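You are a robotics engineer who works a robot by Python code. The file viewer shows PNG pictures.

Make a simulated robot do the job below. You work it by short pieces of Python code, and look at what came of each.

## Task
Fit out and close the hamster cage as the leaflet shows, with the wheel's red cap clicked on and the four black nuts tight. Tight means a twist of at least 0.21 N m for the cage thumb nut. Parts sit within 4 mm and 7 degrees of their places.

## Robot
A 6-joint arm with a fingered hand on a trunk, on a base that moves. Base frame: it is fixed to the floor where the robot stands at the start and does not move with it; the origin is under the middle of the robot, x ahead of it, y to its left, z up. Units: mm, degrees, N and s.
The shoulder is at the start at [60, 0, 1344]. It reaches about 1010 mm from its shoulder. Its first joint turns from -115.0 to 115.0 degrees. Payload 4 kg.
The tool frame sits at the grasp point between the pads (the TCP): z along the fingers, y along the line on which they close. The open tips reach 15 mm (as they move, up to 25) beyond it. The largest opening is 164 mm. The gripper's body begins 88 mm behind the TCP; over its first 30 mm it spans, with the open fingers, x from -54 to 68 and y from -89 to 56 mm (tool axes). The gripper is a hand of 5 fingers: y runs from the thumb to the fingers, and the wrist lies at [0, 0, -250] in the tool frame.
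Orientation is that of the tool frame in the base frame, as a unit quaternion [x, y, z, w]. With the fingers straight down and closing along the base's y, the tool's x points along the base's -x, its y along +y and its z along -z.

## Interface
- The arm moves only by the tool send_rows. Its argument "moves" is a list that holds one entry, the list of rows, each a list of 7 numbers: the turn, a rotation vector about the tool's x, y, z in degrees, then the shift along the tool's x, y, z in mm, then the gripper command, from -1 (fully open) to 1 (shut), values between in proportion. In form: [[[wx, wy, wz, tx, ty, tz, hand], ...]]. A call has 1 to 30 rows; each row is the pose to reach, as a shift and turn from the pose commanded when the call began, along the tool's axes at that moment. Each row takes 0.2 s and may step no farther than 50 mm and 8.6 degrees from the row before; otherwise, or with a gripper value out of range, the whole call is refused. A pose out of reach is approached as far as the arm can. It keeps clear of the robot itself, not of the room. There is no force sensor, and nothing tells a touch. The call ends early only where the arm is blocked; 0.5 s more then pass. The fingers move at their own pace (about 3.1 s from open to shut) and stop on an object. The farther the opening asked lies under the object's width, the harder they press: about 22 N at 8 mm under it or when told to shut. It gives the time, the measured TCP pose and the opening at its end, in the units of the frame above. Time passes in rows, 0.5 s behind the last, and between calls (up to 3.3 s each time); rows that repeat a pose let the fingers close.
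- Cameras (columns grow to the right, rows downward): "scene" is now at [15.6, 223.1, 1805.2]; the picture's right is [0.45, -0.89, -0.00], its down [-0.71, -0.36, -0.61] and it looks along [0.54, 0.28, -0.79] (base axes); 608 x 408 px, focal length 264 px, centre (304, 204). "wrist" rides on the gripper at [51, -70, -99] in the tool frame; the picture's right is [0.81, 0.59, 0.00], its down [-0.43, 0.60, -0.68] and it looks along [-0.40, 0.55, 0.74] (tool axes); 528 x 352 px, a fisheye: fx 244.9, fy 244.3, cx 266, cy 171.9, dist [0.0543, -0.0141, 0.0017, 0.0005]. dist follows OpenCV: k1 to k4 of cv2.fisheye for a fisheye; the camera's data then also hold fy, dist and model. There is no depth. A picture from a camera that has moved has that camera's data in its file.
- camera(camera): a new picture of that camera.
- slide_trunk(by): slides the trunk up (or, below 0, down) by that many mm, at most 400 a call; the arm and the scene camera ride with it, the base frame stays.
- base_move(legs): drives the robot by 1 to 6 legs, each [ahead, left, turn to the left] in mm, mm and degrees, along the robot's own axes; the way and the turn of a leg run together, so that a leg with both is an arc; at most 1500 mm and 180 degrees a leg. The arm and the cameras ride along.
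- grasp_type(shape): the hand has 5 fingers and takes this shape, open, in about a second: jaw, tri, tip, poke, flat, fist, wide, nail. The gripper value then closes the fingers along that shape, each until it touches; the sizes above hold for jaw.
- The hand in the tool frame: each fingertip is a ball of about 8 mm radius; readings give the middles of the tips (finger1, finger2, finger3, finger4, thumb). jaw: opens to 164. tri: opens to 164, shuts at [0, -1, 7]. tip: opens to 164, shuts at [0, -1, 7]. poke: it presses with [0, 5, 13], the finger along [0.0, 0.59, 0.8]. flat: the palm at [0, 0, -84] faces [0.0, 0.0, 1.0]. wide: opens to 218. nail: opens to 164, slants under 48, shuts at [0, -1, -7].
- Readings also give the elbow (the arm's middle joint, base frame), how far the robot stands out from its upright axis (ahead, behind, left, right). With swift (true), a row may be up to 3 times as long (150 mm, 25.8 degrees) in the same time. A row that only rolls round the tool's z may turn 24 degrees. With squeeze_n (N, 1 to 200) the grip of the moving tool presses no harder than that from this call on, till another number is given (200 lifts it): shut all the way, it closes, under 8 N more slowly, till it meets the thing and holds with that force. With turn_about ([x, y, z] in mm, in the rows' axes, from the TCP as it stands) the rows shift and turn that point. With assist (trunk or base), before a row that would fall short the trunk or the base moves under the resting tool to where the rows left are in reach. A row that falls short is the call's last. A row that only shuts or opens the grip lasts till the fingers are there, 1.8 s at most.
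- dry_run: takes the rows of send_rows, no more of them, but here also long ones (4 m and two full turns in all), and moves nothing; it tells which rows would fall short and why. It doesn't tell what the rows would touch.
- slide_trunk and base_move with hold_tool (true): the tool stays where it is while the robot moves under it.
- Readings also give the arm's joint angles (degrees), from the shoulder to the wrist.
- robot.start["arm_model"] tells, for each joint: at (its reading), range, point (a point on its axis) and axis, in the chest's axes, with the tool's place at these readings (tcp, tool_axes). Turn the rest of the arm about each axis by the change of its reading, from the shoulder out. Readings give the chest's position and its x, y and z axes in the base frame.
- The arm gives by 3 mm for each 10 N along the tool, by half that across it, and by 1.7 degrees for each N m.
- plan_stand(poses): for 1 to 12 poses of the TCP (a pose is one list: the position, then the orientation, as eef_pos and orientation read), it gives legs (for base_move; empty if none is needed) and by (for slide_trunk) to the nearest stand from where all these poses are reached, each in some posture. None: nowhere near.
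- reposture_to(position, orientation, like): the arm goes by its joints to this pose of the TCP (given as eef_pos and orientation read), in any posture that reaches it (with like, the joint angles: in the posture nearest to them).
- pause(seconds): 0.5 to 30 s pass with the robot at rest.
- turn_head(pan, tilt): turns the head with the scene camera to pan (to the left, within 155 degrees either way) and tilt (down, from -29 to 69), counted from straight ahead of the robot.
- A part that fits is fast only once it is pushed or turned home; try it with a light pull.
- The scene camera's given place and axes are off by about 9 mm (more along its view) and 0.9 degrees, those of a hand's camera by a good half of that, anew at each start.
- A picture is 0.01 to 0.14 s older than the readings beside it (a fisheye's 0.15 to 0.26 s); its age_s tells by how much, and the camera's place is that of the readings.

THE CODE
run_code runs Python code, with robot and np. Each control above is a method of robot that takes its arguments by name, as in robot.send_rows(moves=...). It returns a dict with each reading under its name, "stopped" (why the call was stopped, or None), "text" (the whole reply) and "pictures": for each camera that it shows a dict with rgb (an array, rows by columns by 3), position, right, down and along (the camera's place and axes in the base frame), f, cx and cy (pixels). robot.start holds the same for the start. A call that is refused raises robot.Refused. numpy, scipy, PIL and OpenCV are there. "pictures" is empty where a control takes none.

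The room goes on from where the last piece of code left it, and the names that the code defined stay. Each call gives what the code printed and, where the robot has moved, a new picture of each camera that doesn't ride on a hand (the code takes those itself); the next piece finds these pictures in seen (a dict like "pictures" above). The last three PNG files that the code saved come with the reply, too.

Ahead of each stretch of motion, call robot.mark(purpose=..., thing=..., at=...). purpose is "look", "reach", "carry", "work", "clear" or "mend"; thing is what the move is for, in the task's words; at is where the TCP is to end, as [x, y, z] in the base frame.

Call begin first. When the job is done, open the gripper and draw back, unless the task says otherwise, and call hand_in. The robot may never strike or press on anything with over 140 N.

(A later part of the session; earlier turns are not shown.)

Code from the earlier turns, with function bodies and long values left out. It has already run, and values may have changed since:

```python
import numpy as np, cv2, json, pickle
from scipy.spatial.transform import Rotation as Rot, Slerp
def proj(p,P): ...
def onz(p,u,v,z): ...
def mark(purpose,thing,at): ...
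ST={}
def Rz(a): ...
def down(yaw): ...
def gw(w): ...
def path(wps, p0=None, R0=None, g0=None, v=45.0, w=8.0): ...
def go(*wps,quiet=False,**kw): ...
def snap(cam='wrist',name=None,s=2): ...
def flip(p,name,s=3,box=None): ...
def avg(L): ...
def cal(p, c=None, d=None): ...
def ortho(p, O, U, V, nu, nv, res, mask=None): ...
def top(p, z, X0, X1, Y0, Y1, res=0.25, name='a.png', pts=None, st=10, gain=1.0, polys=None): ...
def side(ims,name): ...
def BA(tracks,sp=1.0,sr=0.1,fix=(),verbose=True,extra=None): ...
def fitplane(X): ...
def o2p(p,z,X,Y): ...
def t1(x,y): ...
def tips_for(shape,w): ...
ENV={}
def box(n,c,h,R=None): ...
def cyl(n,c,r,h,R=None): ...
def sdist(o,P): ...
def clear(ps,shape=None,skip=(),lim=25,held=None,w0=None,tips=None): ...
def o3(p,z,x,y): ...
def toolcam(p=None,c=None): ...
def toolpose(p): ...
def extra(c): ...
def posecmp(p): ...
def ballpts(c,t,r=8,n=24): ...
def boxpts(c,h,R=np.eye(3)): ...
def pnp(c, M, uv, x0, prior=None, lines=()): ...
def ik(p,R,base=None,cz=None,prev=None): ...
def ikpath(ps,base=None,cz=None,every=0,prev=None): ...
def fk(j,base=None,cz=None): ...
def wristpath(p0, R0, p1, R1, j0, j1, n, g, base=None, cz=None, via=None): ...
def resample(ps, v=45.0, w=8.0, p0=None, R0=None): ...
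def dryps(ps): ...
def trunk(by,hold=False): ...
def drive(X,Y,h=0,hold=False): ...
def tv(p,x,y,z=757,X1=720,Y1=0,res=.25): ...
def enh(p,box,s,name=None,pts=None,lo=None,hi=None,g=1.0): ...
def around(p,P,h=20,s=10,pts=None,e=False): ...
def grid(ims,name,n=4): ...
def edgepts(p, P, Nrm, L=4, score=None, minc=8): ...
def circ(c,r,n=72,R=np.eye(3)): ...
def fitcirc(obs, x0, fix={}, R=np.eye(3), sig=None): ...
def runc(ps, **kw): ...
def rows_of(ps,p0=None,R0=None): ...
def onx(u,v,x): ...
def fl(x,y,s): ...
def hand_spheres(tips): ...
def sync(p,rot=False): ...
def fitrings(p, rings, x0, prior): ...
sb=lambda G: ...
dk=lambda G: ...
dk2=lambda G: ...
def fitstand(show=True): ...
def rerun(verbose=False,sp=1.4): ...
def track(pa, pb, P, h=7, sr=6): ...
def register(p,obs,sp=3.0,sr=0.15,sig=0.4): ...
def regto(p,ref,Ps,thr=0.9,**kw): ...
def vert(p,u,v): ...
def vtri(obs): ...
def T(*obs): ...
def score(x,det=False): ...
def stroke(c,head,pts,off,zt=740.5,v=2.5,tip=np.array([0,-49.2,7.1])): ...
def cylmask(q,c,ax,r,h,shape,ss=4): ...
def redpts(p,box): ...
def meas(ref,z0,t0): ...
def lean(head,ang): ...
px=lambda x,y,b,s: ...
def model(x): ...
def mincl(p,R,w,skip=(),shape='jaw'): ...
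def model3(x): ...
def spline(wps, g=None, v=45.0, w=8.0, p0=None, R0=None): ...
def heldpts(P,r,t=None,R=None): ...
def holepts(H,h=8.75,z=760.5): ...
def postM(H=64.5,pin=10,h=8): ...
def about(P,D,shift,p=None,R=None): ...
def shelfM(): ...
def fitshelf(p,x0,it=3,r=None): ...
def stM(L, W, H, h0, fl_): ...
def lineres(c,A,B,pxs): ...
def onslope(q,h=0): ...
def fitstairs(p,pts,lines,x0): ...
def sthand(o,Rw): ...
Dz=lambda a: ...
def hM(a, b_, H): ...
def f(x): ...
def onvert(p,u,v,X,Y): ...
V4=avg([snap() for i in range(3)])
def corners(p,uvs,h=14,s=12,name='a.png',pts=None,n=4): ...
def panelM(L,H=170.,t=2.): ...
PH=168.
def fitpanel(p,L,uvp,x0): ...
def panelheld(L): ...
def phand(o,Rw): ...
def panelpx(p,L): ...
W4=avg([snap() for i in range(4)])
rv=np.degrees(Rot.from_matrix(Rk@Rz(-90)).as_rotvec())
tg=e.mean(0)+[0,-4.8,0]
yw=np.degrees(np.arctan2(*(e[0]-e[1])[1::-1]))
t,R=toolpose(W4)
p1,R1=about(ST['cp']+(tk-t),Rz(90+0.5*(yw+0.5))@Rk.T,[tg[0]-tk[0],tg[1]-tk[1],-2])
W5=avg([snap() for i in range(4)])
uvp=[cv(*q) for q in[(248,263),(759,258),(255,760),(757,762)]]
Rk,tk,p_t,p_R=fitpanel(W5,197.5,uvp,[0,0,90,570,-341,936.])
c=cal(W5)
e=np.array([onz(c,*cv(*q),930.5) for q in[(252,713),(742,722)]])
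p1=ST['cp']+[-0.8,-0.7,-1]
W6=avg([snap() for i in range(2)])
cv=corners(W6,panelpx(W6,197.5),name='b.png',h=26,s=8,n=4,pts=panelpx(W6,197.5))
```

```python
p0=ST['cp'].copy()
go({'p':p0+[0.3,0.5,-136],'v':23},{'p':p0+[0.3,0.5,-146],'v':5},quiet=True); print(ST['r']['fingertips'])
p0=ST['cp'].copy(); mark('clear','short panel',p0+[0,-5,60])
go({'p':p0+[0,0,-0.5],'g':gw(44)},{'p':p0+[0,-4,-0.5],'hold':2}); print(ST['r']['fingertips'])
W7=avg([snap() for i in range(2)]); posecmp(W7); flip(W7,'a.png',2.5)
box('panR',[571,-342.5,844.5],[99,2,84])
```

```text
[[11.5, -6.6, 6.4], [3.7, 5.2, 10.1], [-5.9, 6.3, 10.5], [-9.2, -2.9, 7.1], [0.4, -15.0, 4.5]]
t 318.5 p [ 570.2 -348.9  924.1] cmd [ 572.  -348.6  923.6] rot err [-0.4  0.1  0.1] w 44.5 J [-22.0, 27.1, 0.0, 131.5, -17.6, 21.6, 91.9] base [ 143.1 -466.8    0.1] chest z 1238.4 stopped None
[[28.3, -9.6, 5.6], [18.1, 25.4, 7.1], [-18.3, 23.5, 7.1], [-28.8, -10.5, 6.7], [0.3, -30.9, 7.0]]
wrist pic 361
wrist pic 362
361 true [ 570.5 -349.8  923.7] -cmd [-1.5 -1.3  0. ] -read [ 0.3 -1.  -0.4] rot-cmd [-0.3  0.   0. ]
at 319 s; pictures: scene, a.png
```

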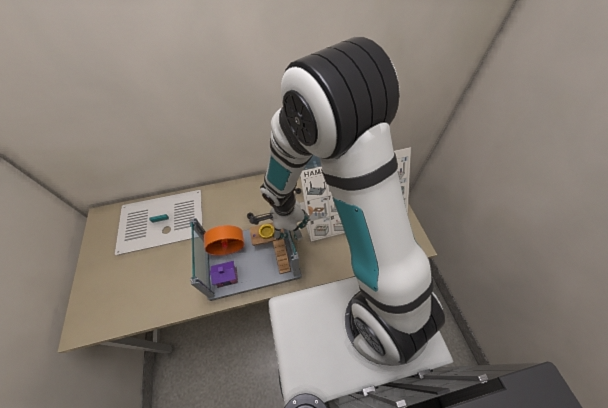

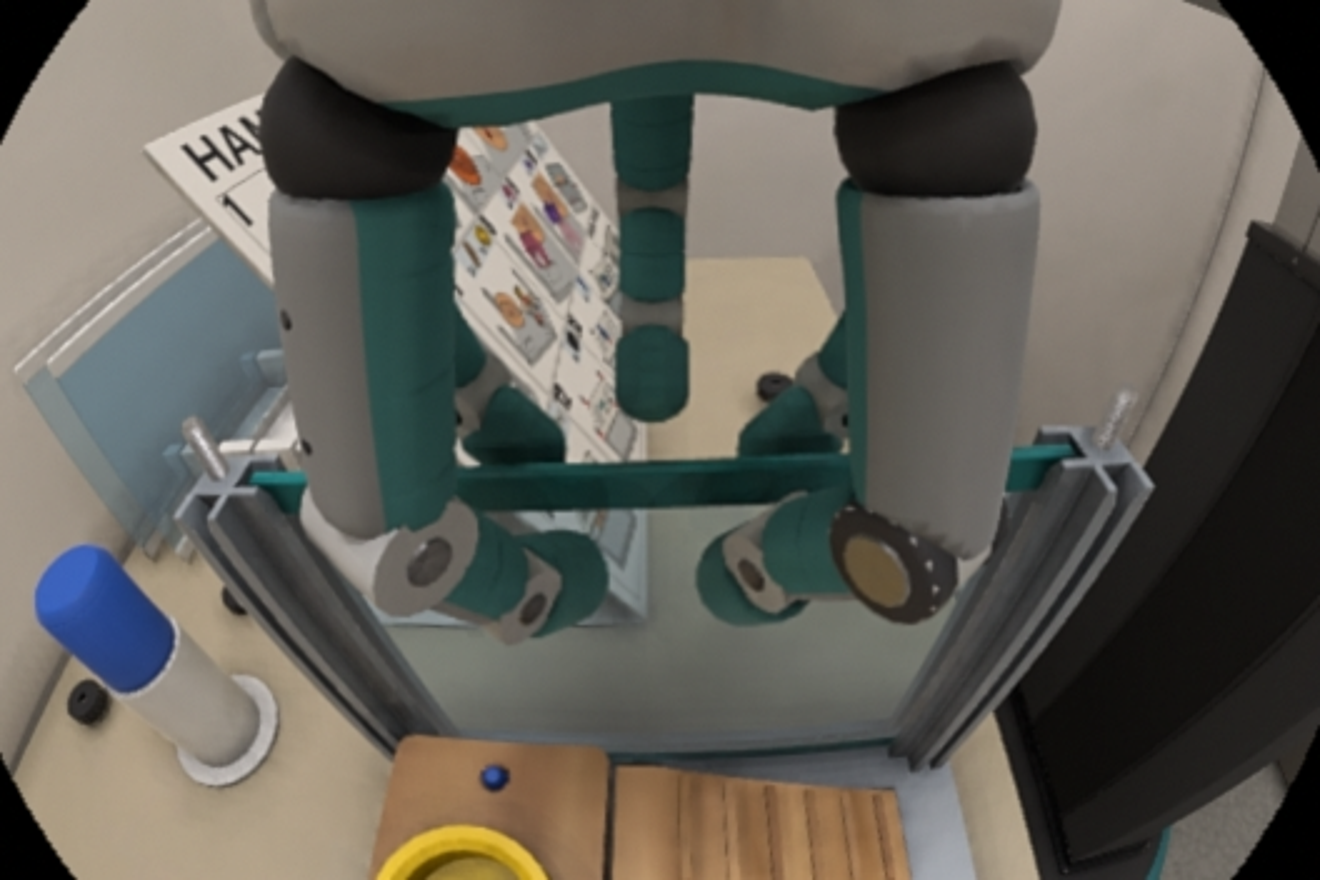

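```python
box('L2',[902,-601.5,828],[2,148.8,85],Rz(.5))
Rg=down(0.5); pg=np.array([894.6,-601.5,910])+[2.5,0.6,-0.8]
p0=ST['cp'].copy()
ps=spline([(p0+[0,0,32],None),([620,-375,1030],down(-42)),([740,-470,1062],down(-22)),([860,-580,1030],down(-2)),([894,-600,960],Rg),(pg+[0,0,20],None),(pg,None)],v=44); ps+=[ps[-1]]*2
best=clear(ps,w0=44); ikpath(ps)
runc(ps[:2],quiet=True); mark('reach','long panel',pg); runc(ps[2:])
X2=avg([snap() for i in range(3)]); posecmp(X2); t,R=toolpose(X2); flip(X2,'a.png',2.5)
top(X2,913,880,965,-770,-440,0.24,'b.png',st=10,pts=[t+R[:,2]*7]);
```

```text
rows 16 clear: [('L2', (3.5, 'f4t', 15)), ('L1', (5.4, 'f3m', 15)), ('panR', (22.0, 'f5t', 0)), ('wall', (22.5, 'f3p', 15))]
margin [ 91.   34.7  15.7 152.   18.7  87.9] max step [ 4.7  6.9  9.6  6.9  6.1 15. ] last [ 11.   68.1  53.1   0.   58.8 -11.4]
t 323.0 p [ 896.2 -599.6  909.9] cmd [ 897.1 -600.9  909.2] rot err [-0.1 -0.3 -0.1] w 44.4 J [10.9, 66.3, 0.0, 56.0, 0.1, 57.4, -11.4] base [ 143.1 -466.8    0.1] chest z 1238.6 stopped None
wrist pic 363
wrist pic 364
wrist pic 365
363 true [ 896.7 -601.4  910.5] -cmd [-0.4 -0.5  1.3] -read [ 0.5 -1.8  0.6] rot-cmd [ 0.1 -0.2 -0.2]
at 323 s; pictures: scene, a.png, b.png
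```

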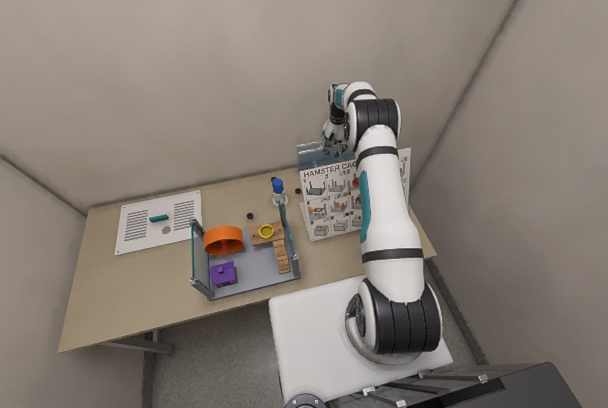

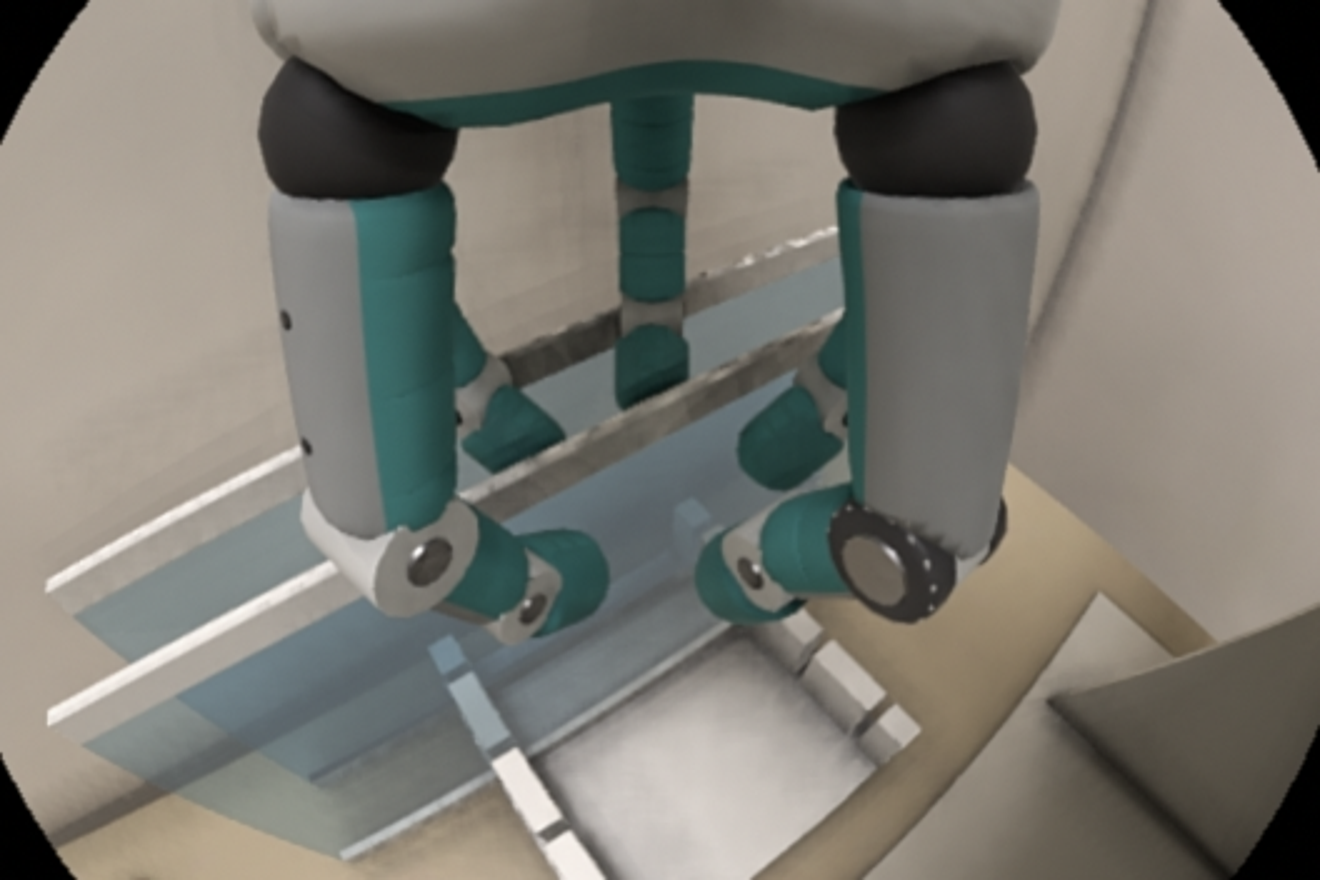

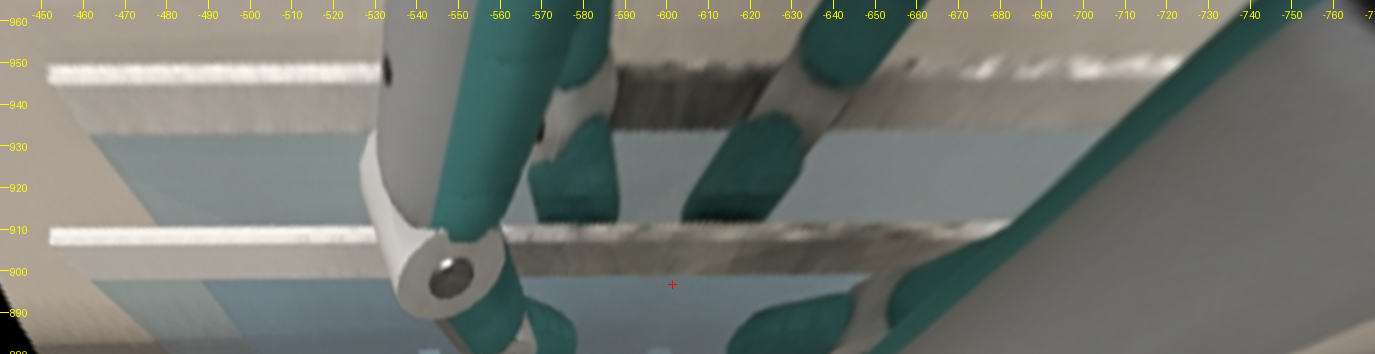

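```python
p0=ST['cp'].copy()
go({'p':p0+[9.5,0.9,-0.7],'g':gw(38),'hold':1},{'g':1.0},{'hold':2},squeeze_n=15,quiet=True); print(ST['r']['fingertips'])
X3=avg([snap() for i in range(2)]); posecmp(X3)
mark('carry','long panel',[463,-185,925])
p0=ST['cp'].copy()
go({'p':p0+[-1,0,10]},{'p':p0+[-2,0,55],'v':23},{'p':p0+[-22,5,95],'v':24,'hold':2}); print(ST['r']['fingertips'])
X4=avg([snap() for i in range(3)]); posecmp(X4); flip(X3,'b.png',2); flip(X4,'a.png',2.5)
```

```text
[[9.1, -2.7, 6.7], [7.2, 12.5, 5.1], [-7.1, 11.9, 6.1], [-8.8, -3.3, 7.9], [0.6, -5.8, 5.3]]
wrist pic 366
wrist pic 367
366 true [ 906.  -600.9  908.9] -cmd [-0.6 -0.9  0.4] -read [ 1.1 -1.6  0.3] rot-cmd [ 0.   0.1 -0.1]
t 327.8 p [ 884.1 -593.8 1001.9] cmd [ 884.6 -595.  1003.5] rot err [ 0.  -0.1 -0.1] w 4.2 J [10.7, 55.0, 0.0, 63.0, 0.1, 61.8, -11.1] base [ 143.1 -466.8    0.1] chest z 1238.5 stopped None
[[9.1, -2.7, 6.7], [7.2, 12.5, 5.1], [-7.1, 11.9, 6.1], [-8.8, -3.3, 7.9], [0.6, -5.8, 5.3]]
wrist pic 368
wrist pic 369
wrist pic 370
368 true [ 883.7 -595.1 1002.4] -cmd [-0.9 -0.1 -1.1] -read [-0.4 -1.3  0.5] rot-cmd [ 0.  -0.1 -0.1]
at 328 s; pictures: scene, b.png, a.png
```

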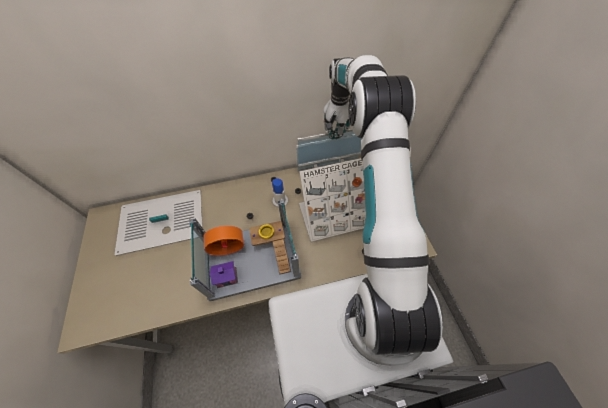

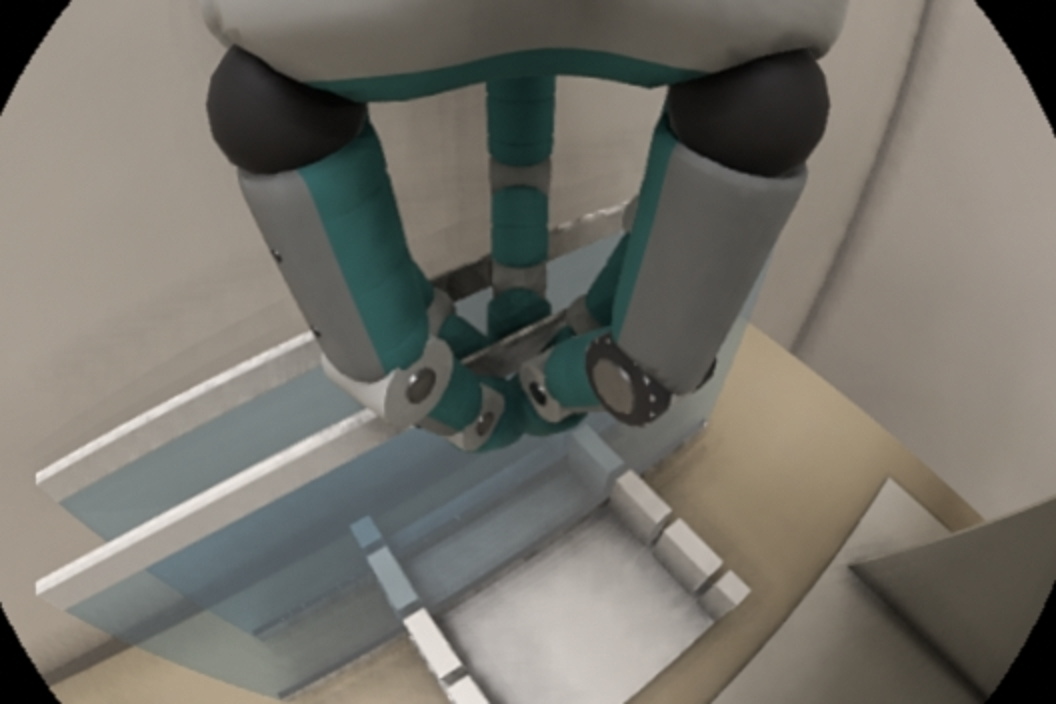

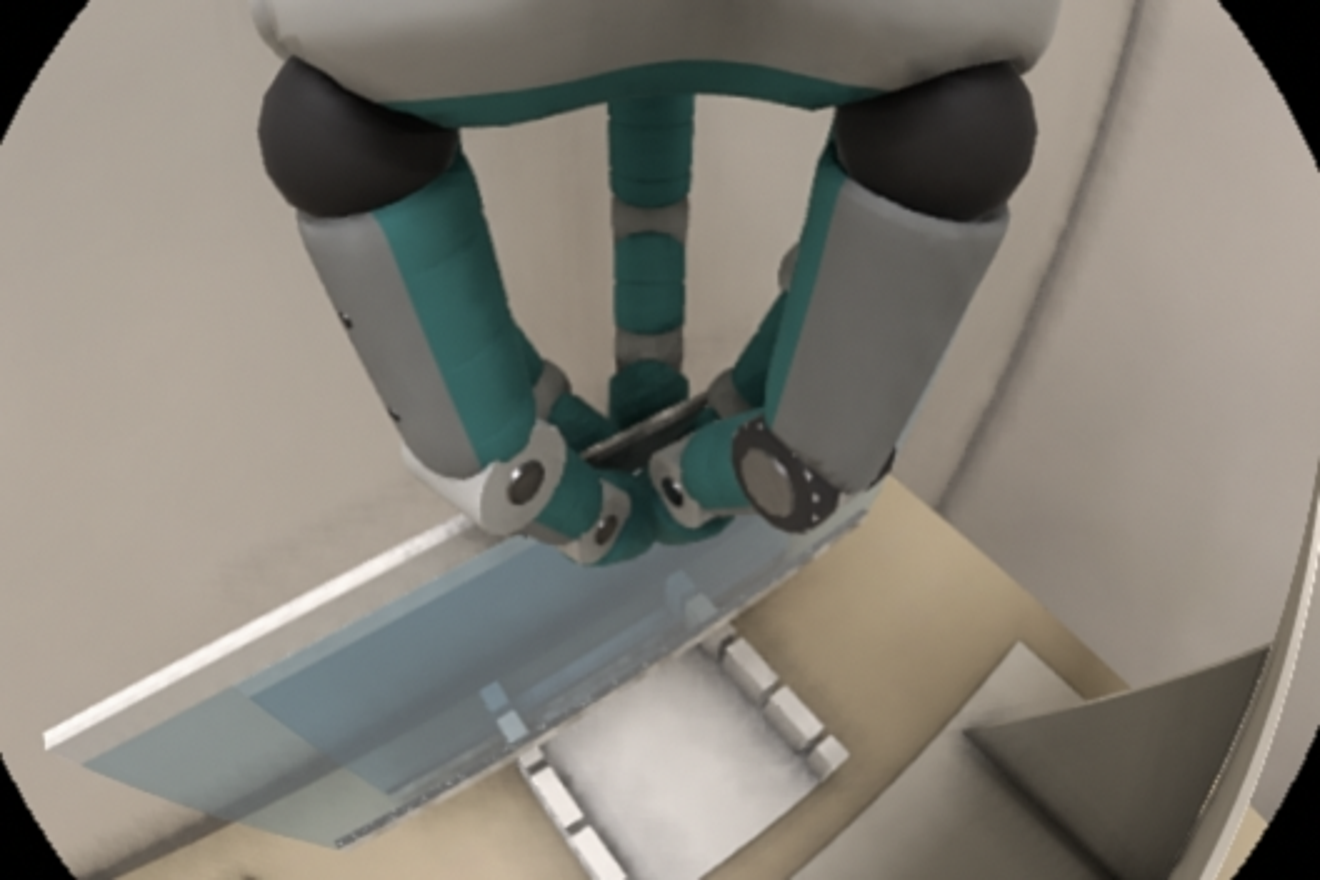

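```python
cv=corners(X4,[fl(*q,2.5) for q in[(48,748),(340,848),(866,516),(420,552),(650,430),(640,680)]],name='b.png',h=16,s=14,n=3)
```

```text
at 328 s; pictures: b.png
```

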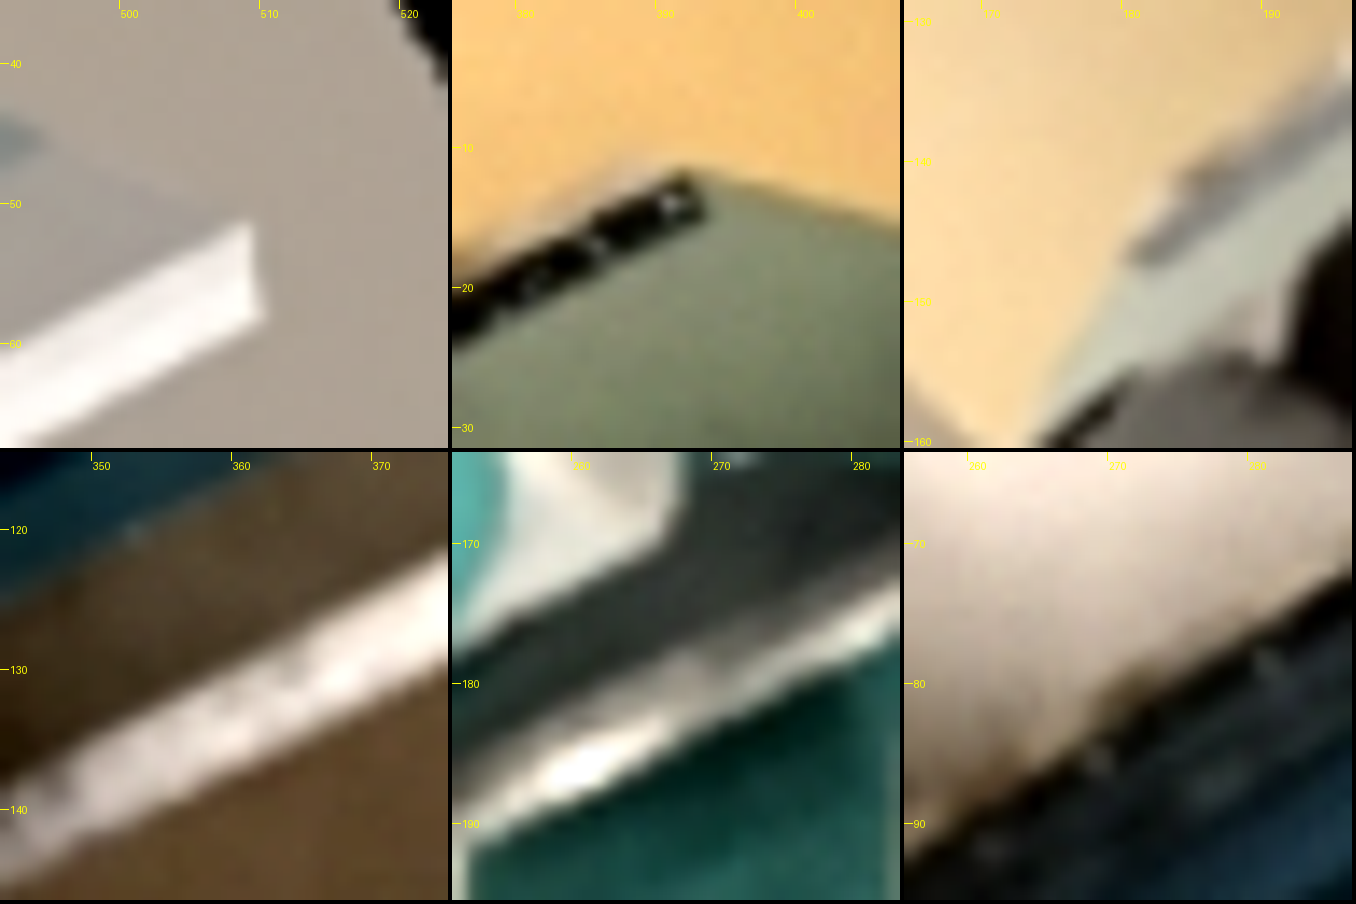

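```python
cv4=cv
# height of the bottom bar from the first short panel's picture
Rv,tv=pnp(cal(V4),panelM(197.5,PH),[px(199,166,(411,153),12)]*0+[tuple(x) for x in proj(cal(V4),panelM(197.5,PH)@Rot.from_rotvec(np.radians([-0.13,-3.25,0.65])).as_matrix().T+[836.46,-601.56,832.46])],[0,0,0,836,-601,832.])
for hb in(8,10,12): print(hb,proj(cal(V4),np.array([[2,-98.75,hb],[2,-98.75,0]])@Rv.T+tv).round(1).tolist())
HB=11.
def longM(L=297.5): return np.array([[2,-L/2,PH],[2,-L/2,HB],[2,L/2,HB],[2,L/2,PH]])
def fitlong(p,pts,edge,x0,L=297.5):
    M=longM(L); Rk,tk=pnp(cal(p),M[:len(pts)],pts,x0,lines=[(M[0],M[3],edge)]); t,R=toolpose(p); return Rk,tk,R.T@(tk-t),R.T@Rk
for L in(296.5,297.5,298.5):
    Rk,tk,p_t,p_R=fitlong(X4,[cv(250,219),cv(690,170),cv(1122,252)],[cv(230,665),cv(680,650)],[0,0,180,895,-595,838.],L); print(np.degrees(Rot.from_matrix(Rk@Rz(180)).as_rotvec()),tk+Rk@[0,0,PH])
```

```text
pose [  -0.13   -3.25    0.65  836.46 -601.56  832.46] +- [0.23 0.17 0.24 0.43 0.29 0.3 ] res [-0.  0.  0.  0. -0.  0.  0.  0.]
8 [[356.3, 64.1], [354.2, 61.5]]
10 [[356.8, 64.8], [354.2, 61.5]]
12 [[357.4, 65.5], [354.2, 61.5]]
pose [  -6.04   -0.5   180.48  898.44 -596.17  841.58] +- [0.46 0.8  0.28 0.49 0.65 1.  ] res [ 0.2  0.  -0.4  0.1  0.2 -0.1  0.2 -0.2]
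[ 0.3 -3.8  0.6] [ 887.2 -597.2 1009.2]
pose [  -5.85   -0.34  180.43  898.65 -596.15  840.9 ] +- [0.46 0.8  0.28 0.49 0.65 0.99] res [ 0.1 -0.  -0.3  0.1  0.1 -0.   0.2 -0.2]
[ 0.2 -3.7  0.5] [ 887.8 -596.8 1008.5]
pose [  -5.66   -0.18  180.39  898.86 -596.13  840.21] +- [0.46 0.8  0.28 0.49 0.66 0.99] res [ 0.  -0.  -0.1  0.   0.1 -0.   0.2 -0.1]
[ 0.1 -3.6  0.5] [ 888.3 -596.5 1007.9]
at 328 s; pictures: none, as the robot has not moved
```

```python
HB=10.
Rk,tk,p_t,p_R=fitlong(X4,[cv(250,219),cv(690,170),cv(1122,252)],[cv(230,665),cv(680,650)],[0,0,180,895,-595,838.])
ENV.pop('L2',None); tp=np.array(ST['r']['fingertips'])
ph,Rh=phand([462.7,-187,959],Rz(180.6)); ph=ph+[1,1,0]; R0=ST['cR']
ps=spline([([858,-540,1078],None),([825,-400,1128],None),([770,-245,1145],None),([620,-195,1148],Rh),([490,-186,1142],Rh),(ph+[2,0,6],Rh)],v=42)
ps+=[(ph,Rh,1.0)]*3
best=clear(ps,held=panelheld(297.5),tips=tp,lim=35); ikpath(ps); dryps(ps);
```

```text
pose [  -6.2    -0.65  180.51  898.74 -596.53  841.59] +- [0.46 0.8  0.28 0.49 0.65 1.01] res [ 0.3  0.  -0.6  0.1  0.3 -0.1  0.1 -0.3]
rows 21 clear: [('sFR', (9.7, 'held', 20)), ('sFL', (10.7, 'held', 20)), ('pFL2', (28.5, 'held', 20)), ('pFR2', (28.5, 'held', 20)), ('pFR', (28.7, 'held', 20)), ('pFL', (28.9, 'held', 20)), ('panR', (32.3, 'held', 20)), ('panL', (32.9, 'held', 20))]
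margin [ 66.   20.2  21.2 160.9  13.4 128.1] max step [3.9 4.8 6.4 0.6 3.2 3.8] last [-46.    2.5 125.8   3.1  54.7  43.9]
every row is in reach
at 328 s; pictures: scene
```

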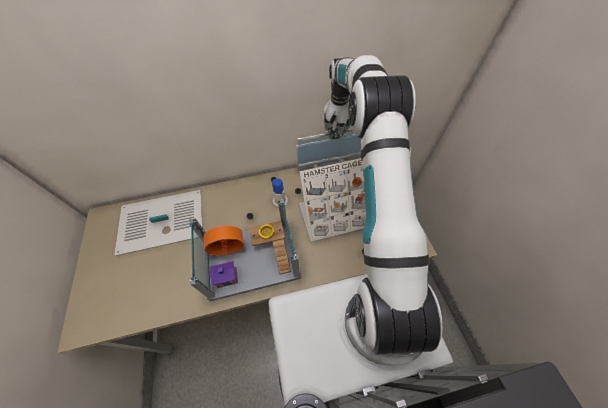

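```python
runc(ps); print(ST['r']['fingertips'])
X5=avg([snap() for i in range(4)]); posecmp(X5); flip(X5,'a.png',2.5)
def longpx(p): t,R=toolpose(p); M=longM(); M=np.vstack([M[:3],[M[0]*.75+M[3]*.25,M[0]*.5+M[3]*.5]]); return proj(cal(p),M@(R@p_R).T+t+R@p_t)
cv=corners(X5,longpx(X5),name='b.png',h=18,s=12,n=3)
```

```text
t 332.1 p [ 458.5 -182.  1120.1] cmd [ 459.8 -183.3 1120.4] rot err [-0.1 -0.1 -0.1] w 4.2 J [-46.6, 2.0, 0.0, 126.3, 3.0, 54.6, 44.5] base [ 143.1 -466.8    0.1] chest z 1238.2 stopped None
[[9.1, -2.7, 6.7], [6.3, 11.1, 4.8], [-7.5, 12.6, 5.0], [-8.8, -1.6, 7.9], [0.6, -5.8, 5.3]]
wrist pic 371
wrist pic 372
wrist pic 373
wrist pic 374
371 true [ 458.7 -183.  1119.3] -cmd [-1.1  0.3 -1.1] -read [ 0.2 -1.  -0.8] rot-cmd [-0.1  0.  -0. ]
at 332 s; pictures: scene, a.png, b.png
```

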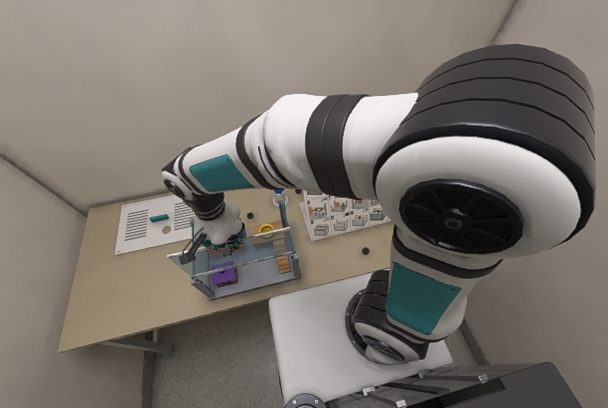

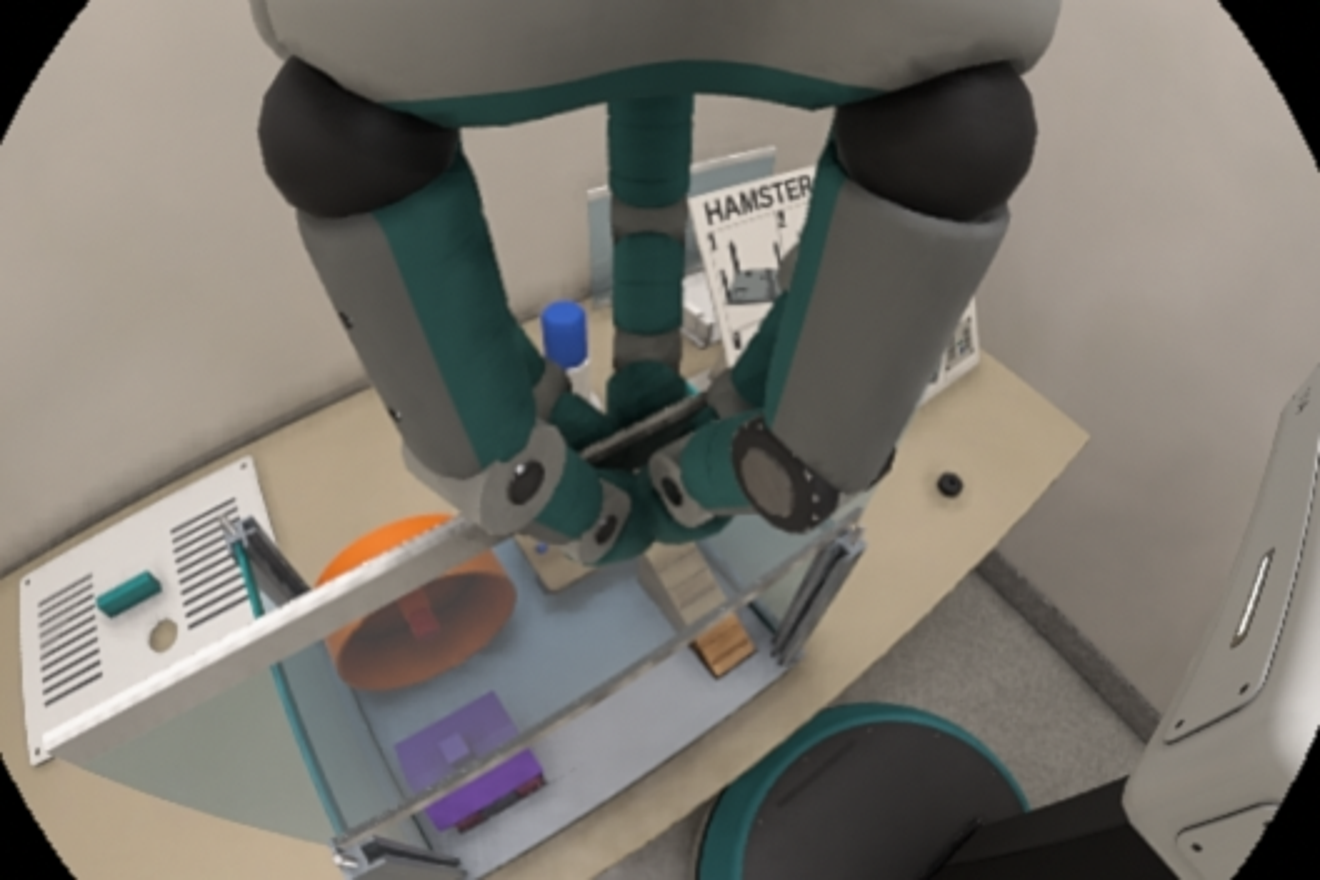

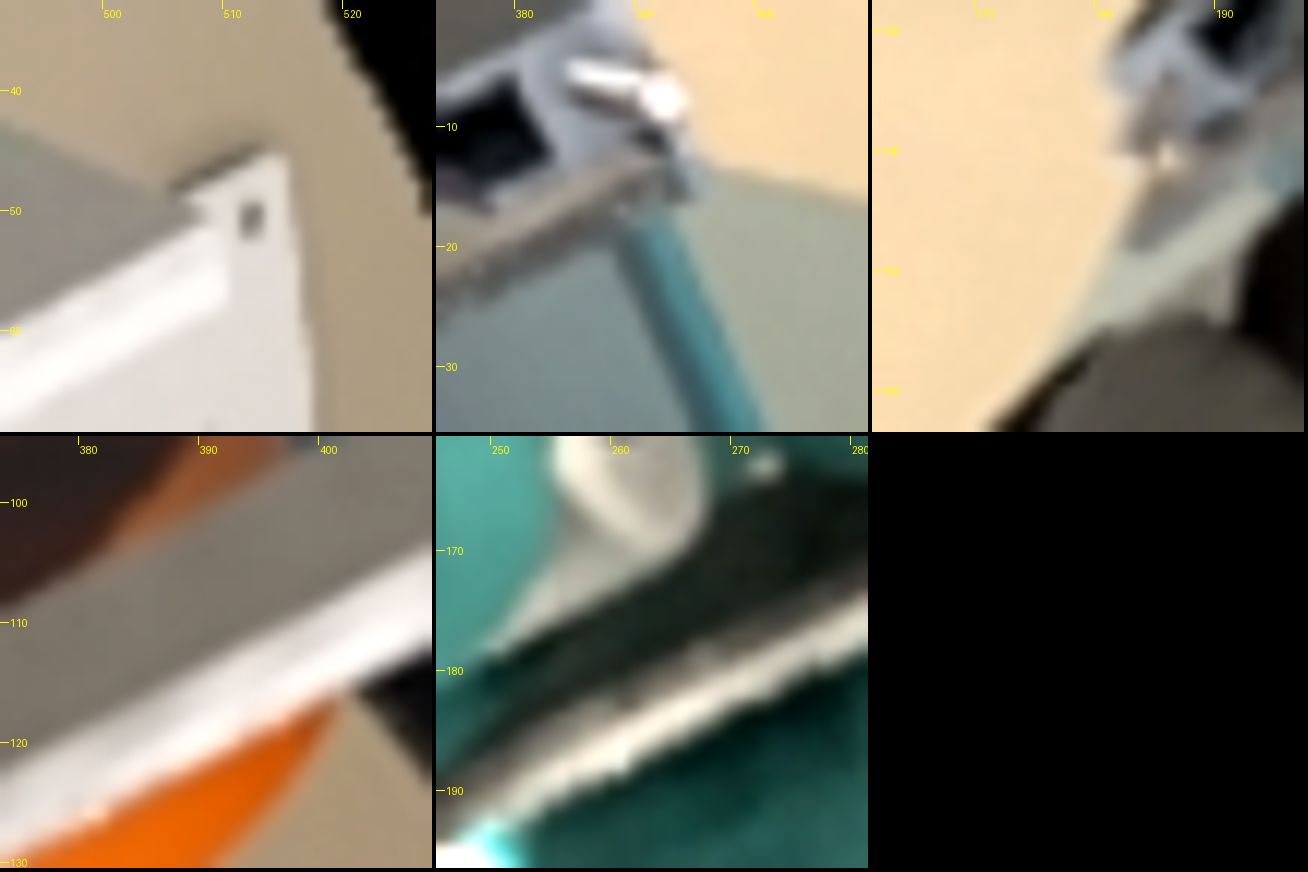

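```python
Rk,tk,p_t,p_R=fitlong(X5,[cv(218,216),cv(668,160),cv(1122,238)],[cv(215,660),cv(660,665)],[0,0,180,463,-187,958.]); print(np.degrees(Rot.from_matrix(Rk@Rz(180)).as_rotvec()),'top',tk+Rk@[0,0,PH])
c=cal(X5); e=np.array([onz(c,*cv(*q),930.5) for q in[(517,78),(558,165),(1185,37),(1234,84)]]); print(e)
print((np.array([[0,-148.7,0],[0,148.7,0]])@Rk.T+tk))
side([top(X5,930.5,440,485,-55,-10,0.08,None,st=5),top(X5,930.5,440,485,-365,-320,0.08,None,st=5)],'a.png')
```

```text
pose [  -0.92    0.04  180.84  464.92 -185.24  957.35] +- [0.45 0.82 0.28 0.47 0.65 1.04] res [-0.  -0.1  0.  -0.  -0.   0.   0.1 -0.1]
[-0.  -0.6  0.8] top [ 463.2 -185.2 1125.3]
[[ 456.6  -34.1  930.5]
 [ 466.1  -34.2  930.5]
 [ 459.7 -334.2  930.5]
 [ 468.1 -333.9  930.5]]
[[ 462.7  -36.6  957.3]
 [ 467.1 -333.9  957.4]]
at 332 s; pictures: a.png
```

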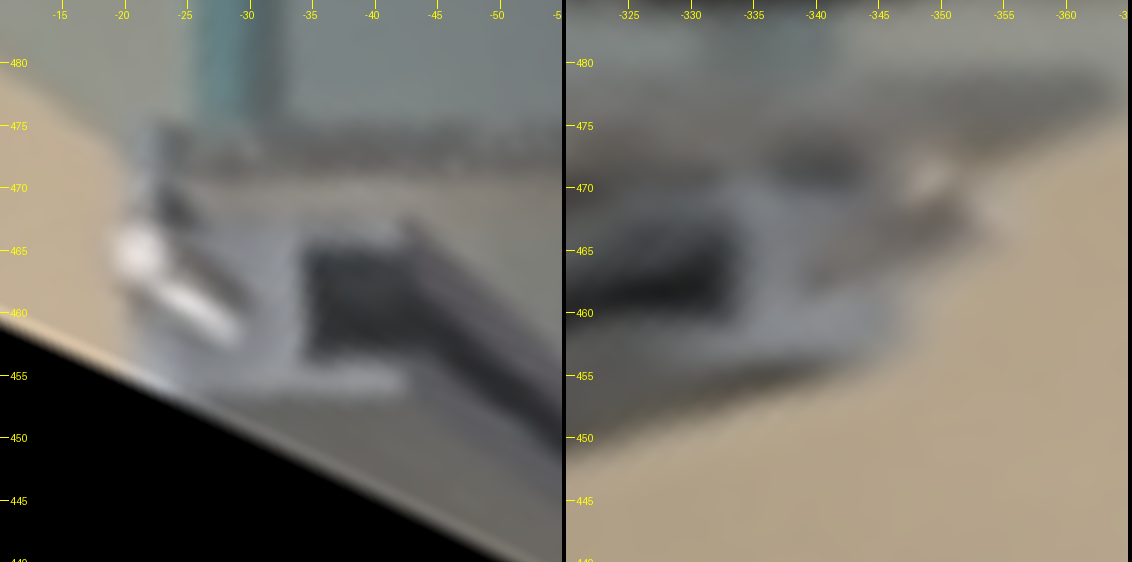

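```python
t,R=toolpose(X5)
p1,R1=about(ST['cp']+(tk-t),Rz(180.55)@Rk.T,[-2.5,1.1,-2])
go({'p':p1,'R':R1},{'p':p1+[0,0,-19.5],'v':7,'hold':2})
X6=avg([snap() for i in range(4)]); posecmp(X6)
cv=corners(X6,longpx(X6),name='b.png',h=15,s=15,n=3,pts=longpx(X6))
```

```text
t 333.5 p [ 458.2 -179.5 1098.5] cmd [ 458.9 -182.3 1099. ] rot err [0.  0.  0.1] w 4.2 J [-46.6, 4.4, 0.0, 127.1, 3.7, 51.8, 43.9] base [ 143.1 -466.8    0.1] chest z 1238.2 stopped None
wrist pic 375
wrist pic 376
wrist pic 377
wrist pic 378
375 true [ 457.7 -181.5 1099.6] -cmd [-1.2  0.7  0.6] -read [-0.5 -2.   1.1] rot-cmd [-0.1 -0.1  0.3]
at 334 s; pictures: scene, b.png
```

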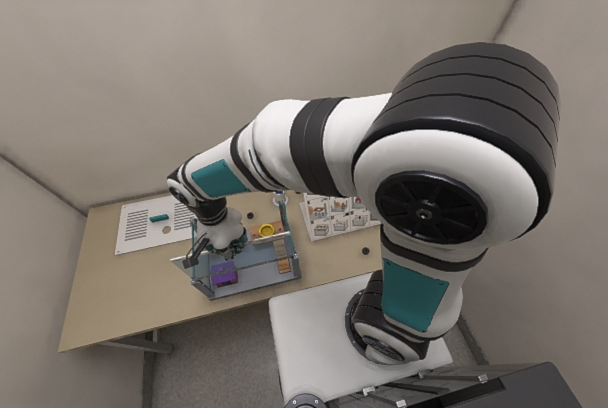

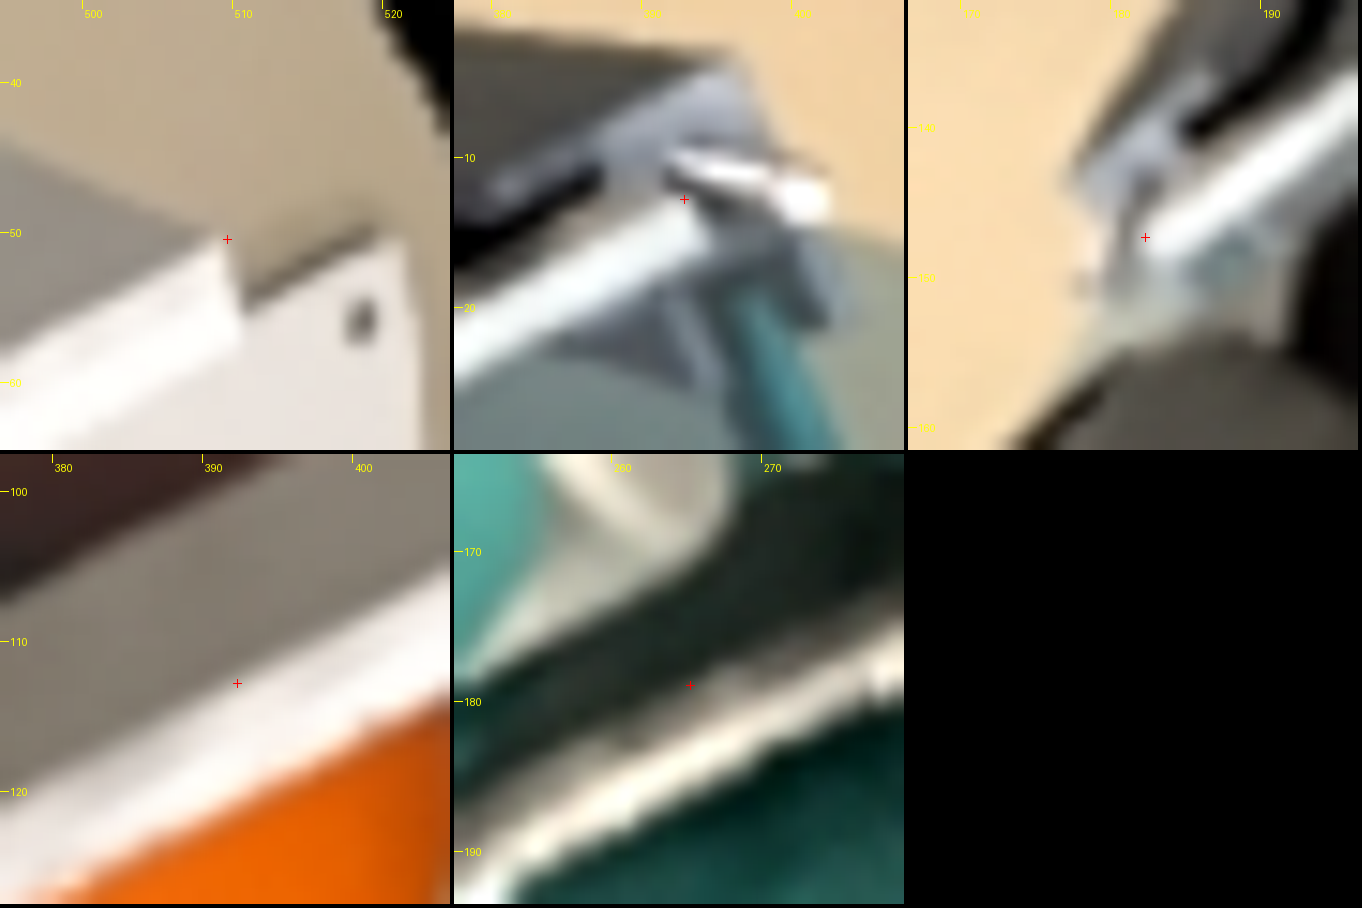

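```python
Rk,tk,p_t,p_R=fitlong(X6,[cv(222,237),cv(691,196),cv(1143,235)],[cv(237,675),cv(690,682)],[0,0,180,463,-187,936.]); print(np.degrees(Rot.from_matrix(Rk@Rz(180)).as_rotvec()),'top',tk+Rk@[0,0,PH])
c=cal(X6); e=np.array([onz(c,*cv(*q),930.5) for q in[(596,160),(1174,127)]]); print(e+[4.7,0,0])
print((np.array([[0,-148.7,0],[0,148.7,0]])@Rk.T+tk))
print('outer corners',[onz(c,*cv(*q),930.5).round(1) for q in[(735,55),(1066,178)]])
```

```text
pose [  -0.18   -0.18  180.88  462.36 -183.75  937.51] +- [0.46 0.83 0.27 0.47 0.65 1.05] res [ 0.2 -0.  -0.4  0.1  0.2 -0.   0.2 -0.2]
[ 0.1 -0.1  0.9] top [ 462.  -184.1 1105.5]
[[ 461.8  -34.   930.5]
 [ 465.1 -334.3  930.5]]
[[ 460.1  -35.1  937.8]
 [ 464.6 -332.4  937.2]]
outer corners [array([454.7, -20.5, 930.5]), array([ 458. , -347.7,  930.5])]
at 334 s; pictures: none, as the robot has not moved
```

```python
p1=ST['cp']+[1.1,-0.3,-2]
go({'p':p1,'R':Rz(-0.25)@ST['cR']},{'p':p1+[0,0,-12],'v':4},{'p':p1+[0,0,-28],'v':8}); print(ST['r']['fingertips'])
X7=avg([snap() for i in range(2)]); posecmp(X7)
cv=corners(X7,longpx(X7)[:3],name='b.png',h=22,s=10,n=3,pts=longpx(X7))
```

```text
t 335.2 p [ 458.3 -180.4 1067.3] cmd [ 460.  -182.6 1069. ] rot err [-0.1 -0.  -0.1] w 4.2 J [-46.5, 7.9, 0.0, 128.4, 4.0, 47.1, 43.8] base [ 143.1 -466.8    0.1] chest z 1238.3 stopped None
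[[9.1, -2.7, 6.7], [6.3, 11.1, 4.8], [-5.9, 11.3, 5.2], [-8.8, -1.6, 7.9], [0.6, -5.8, 5.3]]
wrist pic 379
wrist pic 380
379 true [ 459.1 -183.6 1069.5] -cmd [-1.  -1.   0.5] -read [ 0.8 -3.2  2.2] rot-cmd [-0.2 -0.1 -0. ]
at 335 s; pictures: scene, b.png
```

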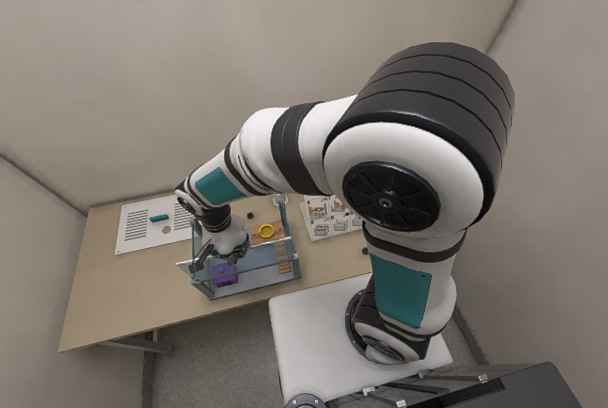

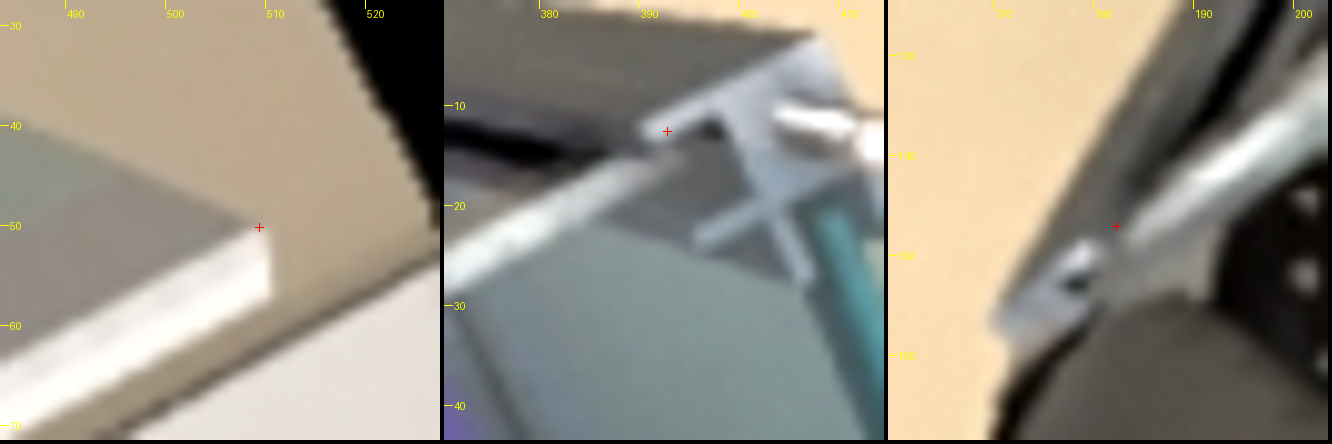

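```python
p0=ST['cp'].copy()
ps=path([{'p':p0+[0.3,0,-136],'v':23},{'p':p0+[0.3,0,-146],'v':5}]); ikpath(ps); runc(ps); print(ST['r']['fingertips'])
p0=ST['cp'].copy(); mark('clear','long panel',p0+[-4,0,60])
go({'p':p0+[0,0,-0.3],'g':gw(44)},{'p':p0+[-3.5,0,-0.3],'hold':2}); print(ST['r']['fingertips'])
X8=avg([snap() for i in range(2)]); posecmp(X8); flip(X8,'a.png',2.5)
box('panF',[463,-185,844.5],[2,149,84])
```

```text
margin [ 66.3  29.1  17.9 157.4  37.1 129.2] max step [0.  3.5 0.5 0.6 3.4 0.7] last [-45.7  28.9 128.1   6.6  26.5  40. ]
t 337.2 p [ 458.1 -180.7  923.3] cmd [ 460.3 -182.6  923. ] rot err [-0.1 -0.  -0.1] w 4.4 J [-46.5, 28.5, 0.0, 128.7, 6.6, 26.2, 40.7] base [ 143.  -466.8    0.1] chest z 1238.4 stopped None
[[9.1, -2.7, 6.7], [5.7, 11.5, 5.2], [-5.9, 11.3, 6.0], [-8.8, -1.6, 7.9], [0.6, -5.8, 5.3]]
t 339.9 p [ 454.9 -180.   921. ] cmd [ 456.8 -182.6  922.7] rot err [-0.1 -0.  -0.1] w 43.2 J [-46.8, 28.4, 0.0, 129.2, 6.8, 25.8, 40.8] base [ 143.1 -466.8    0.1] chest z 1238.2 stopped None
[[28.8, -9.0, 7.1], [17.4, 23.7, 6.5], [-17.3, 23.8, 6.5], [-29.1, -9.4, 6.9], [0.8, -30.1, 7.0]]
wrist pic 381
wrist pic 382
381 true [ 455.1 -183.9  921.8] -cmd [-1.7 -1.3 -0.8] -read [ 0.2 -3.9  0.8] rot-cmd [-0.2  0.1 -0. ]
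at 340 s; pictures: scene, a.png
```

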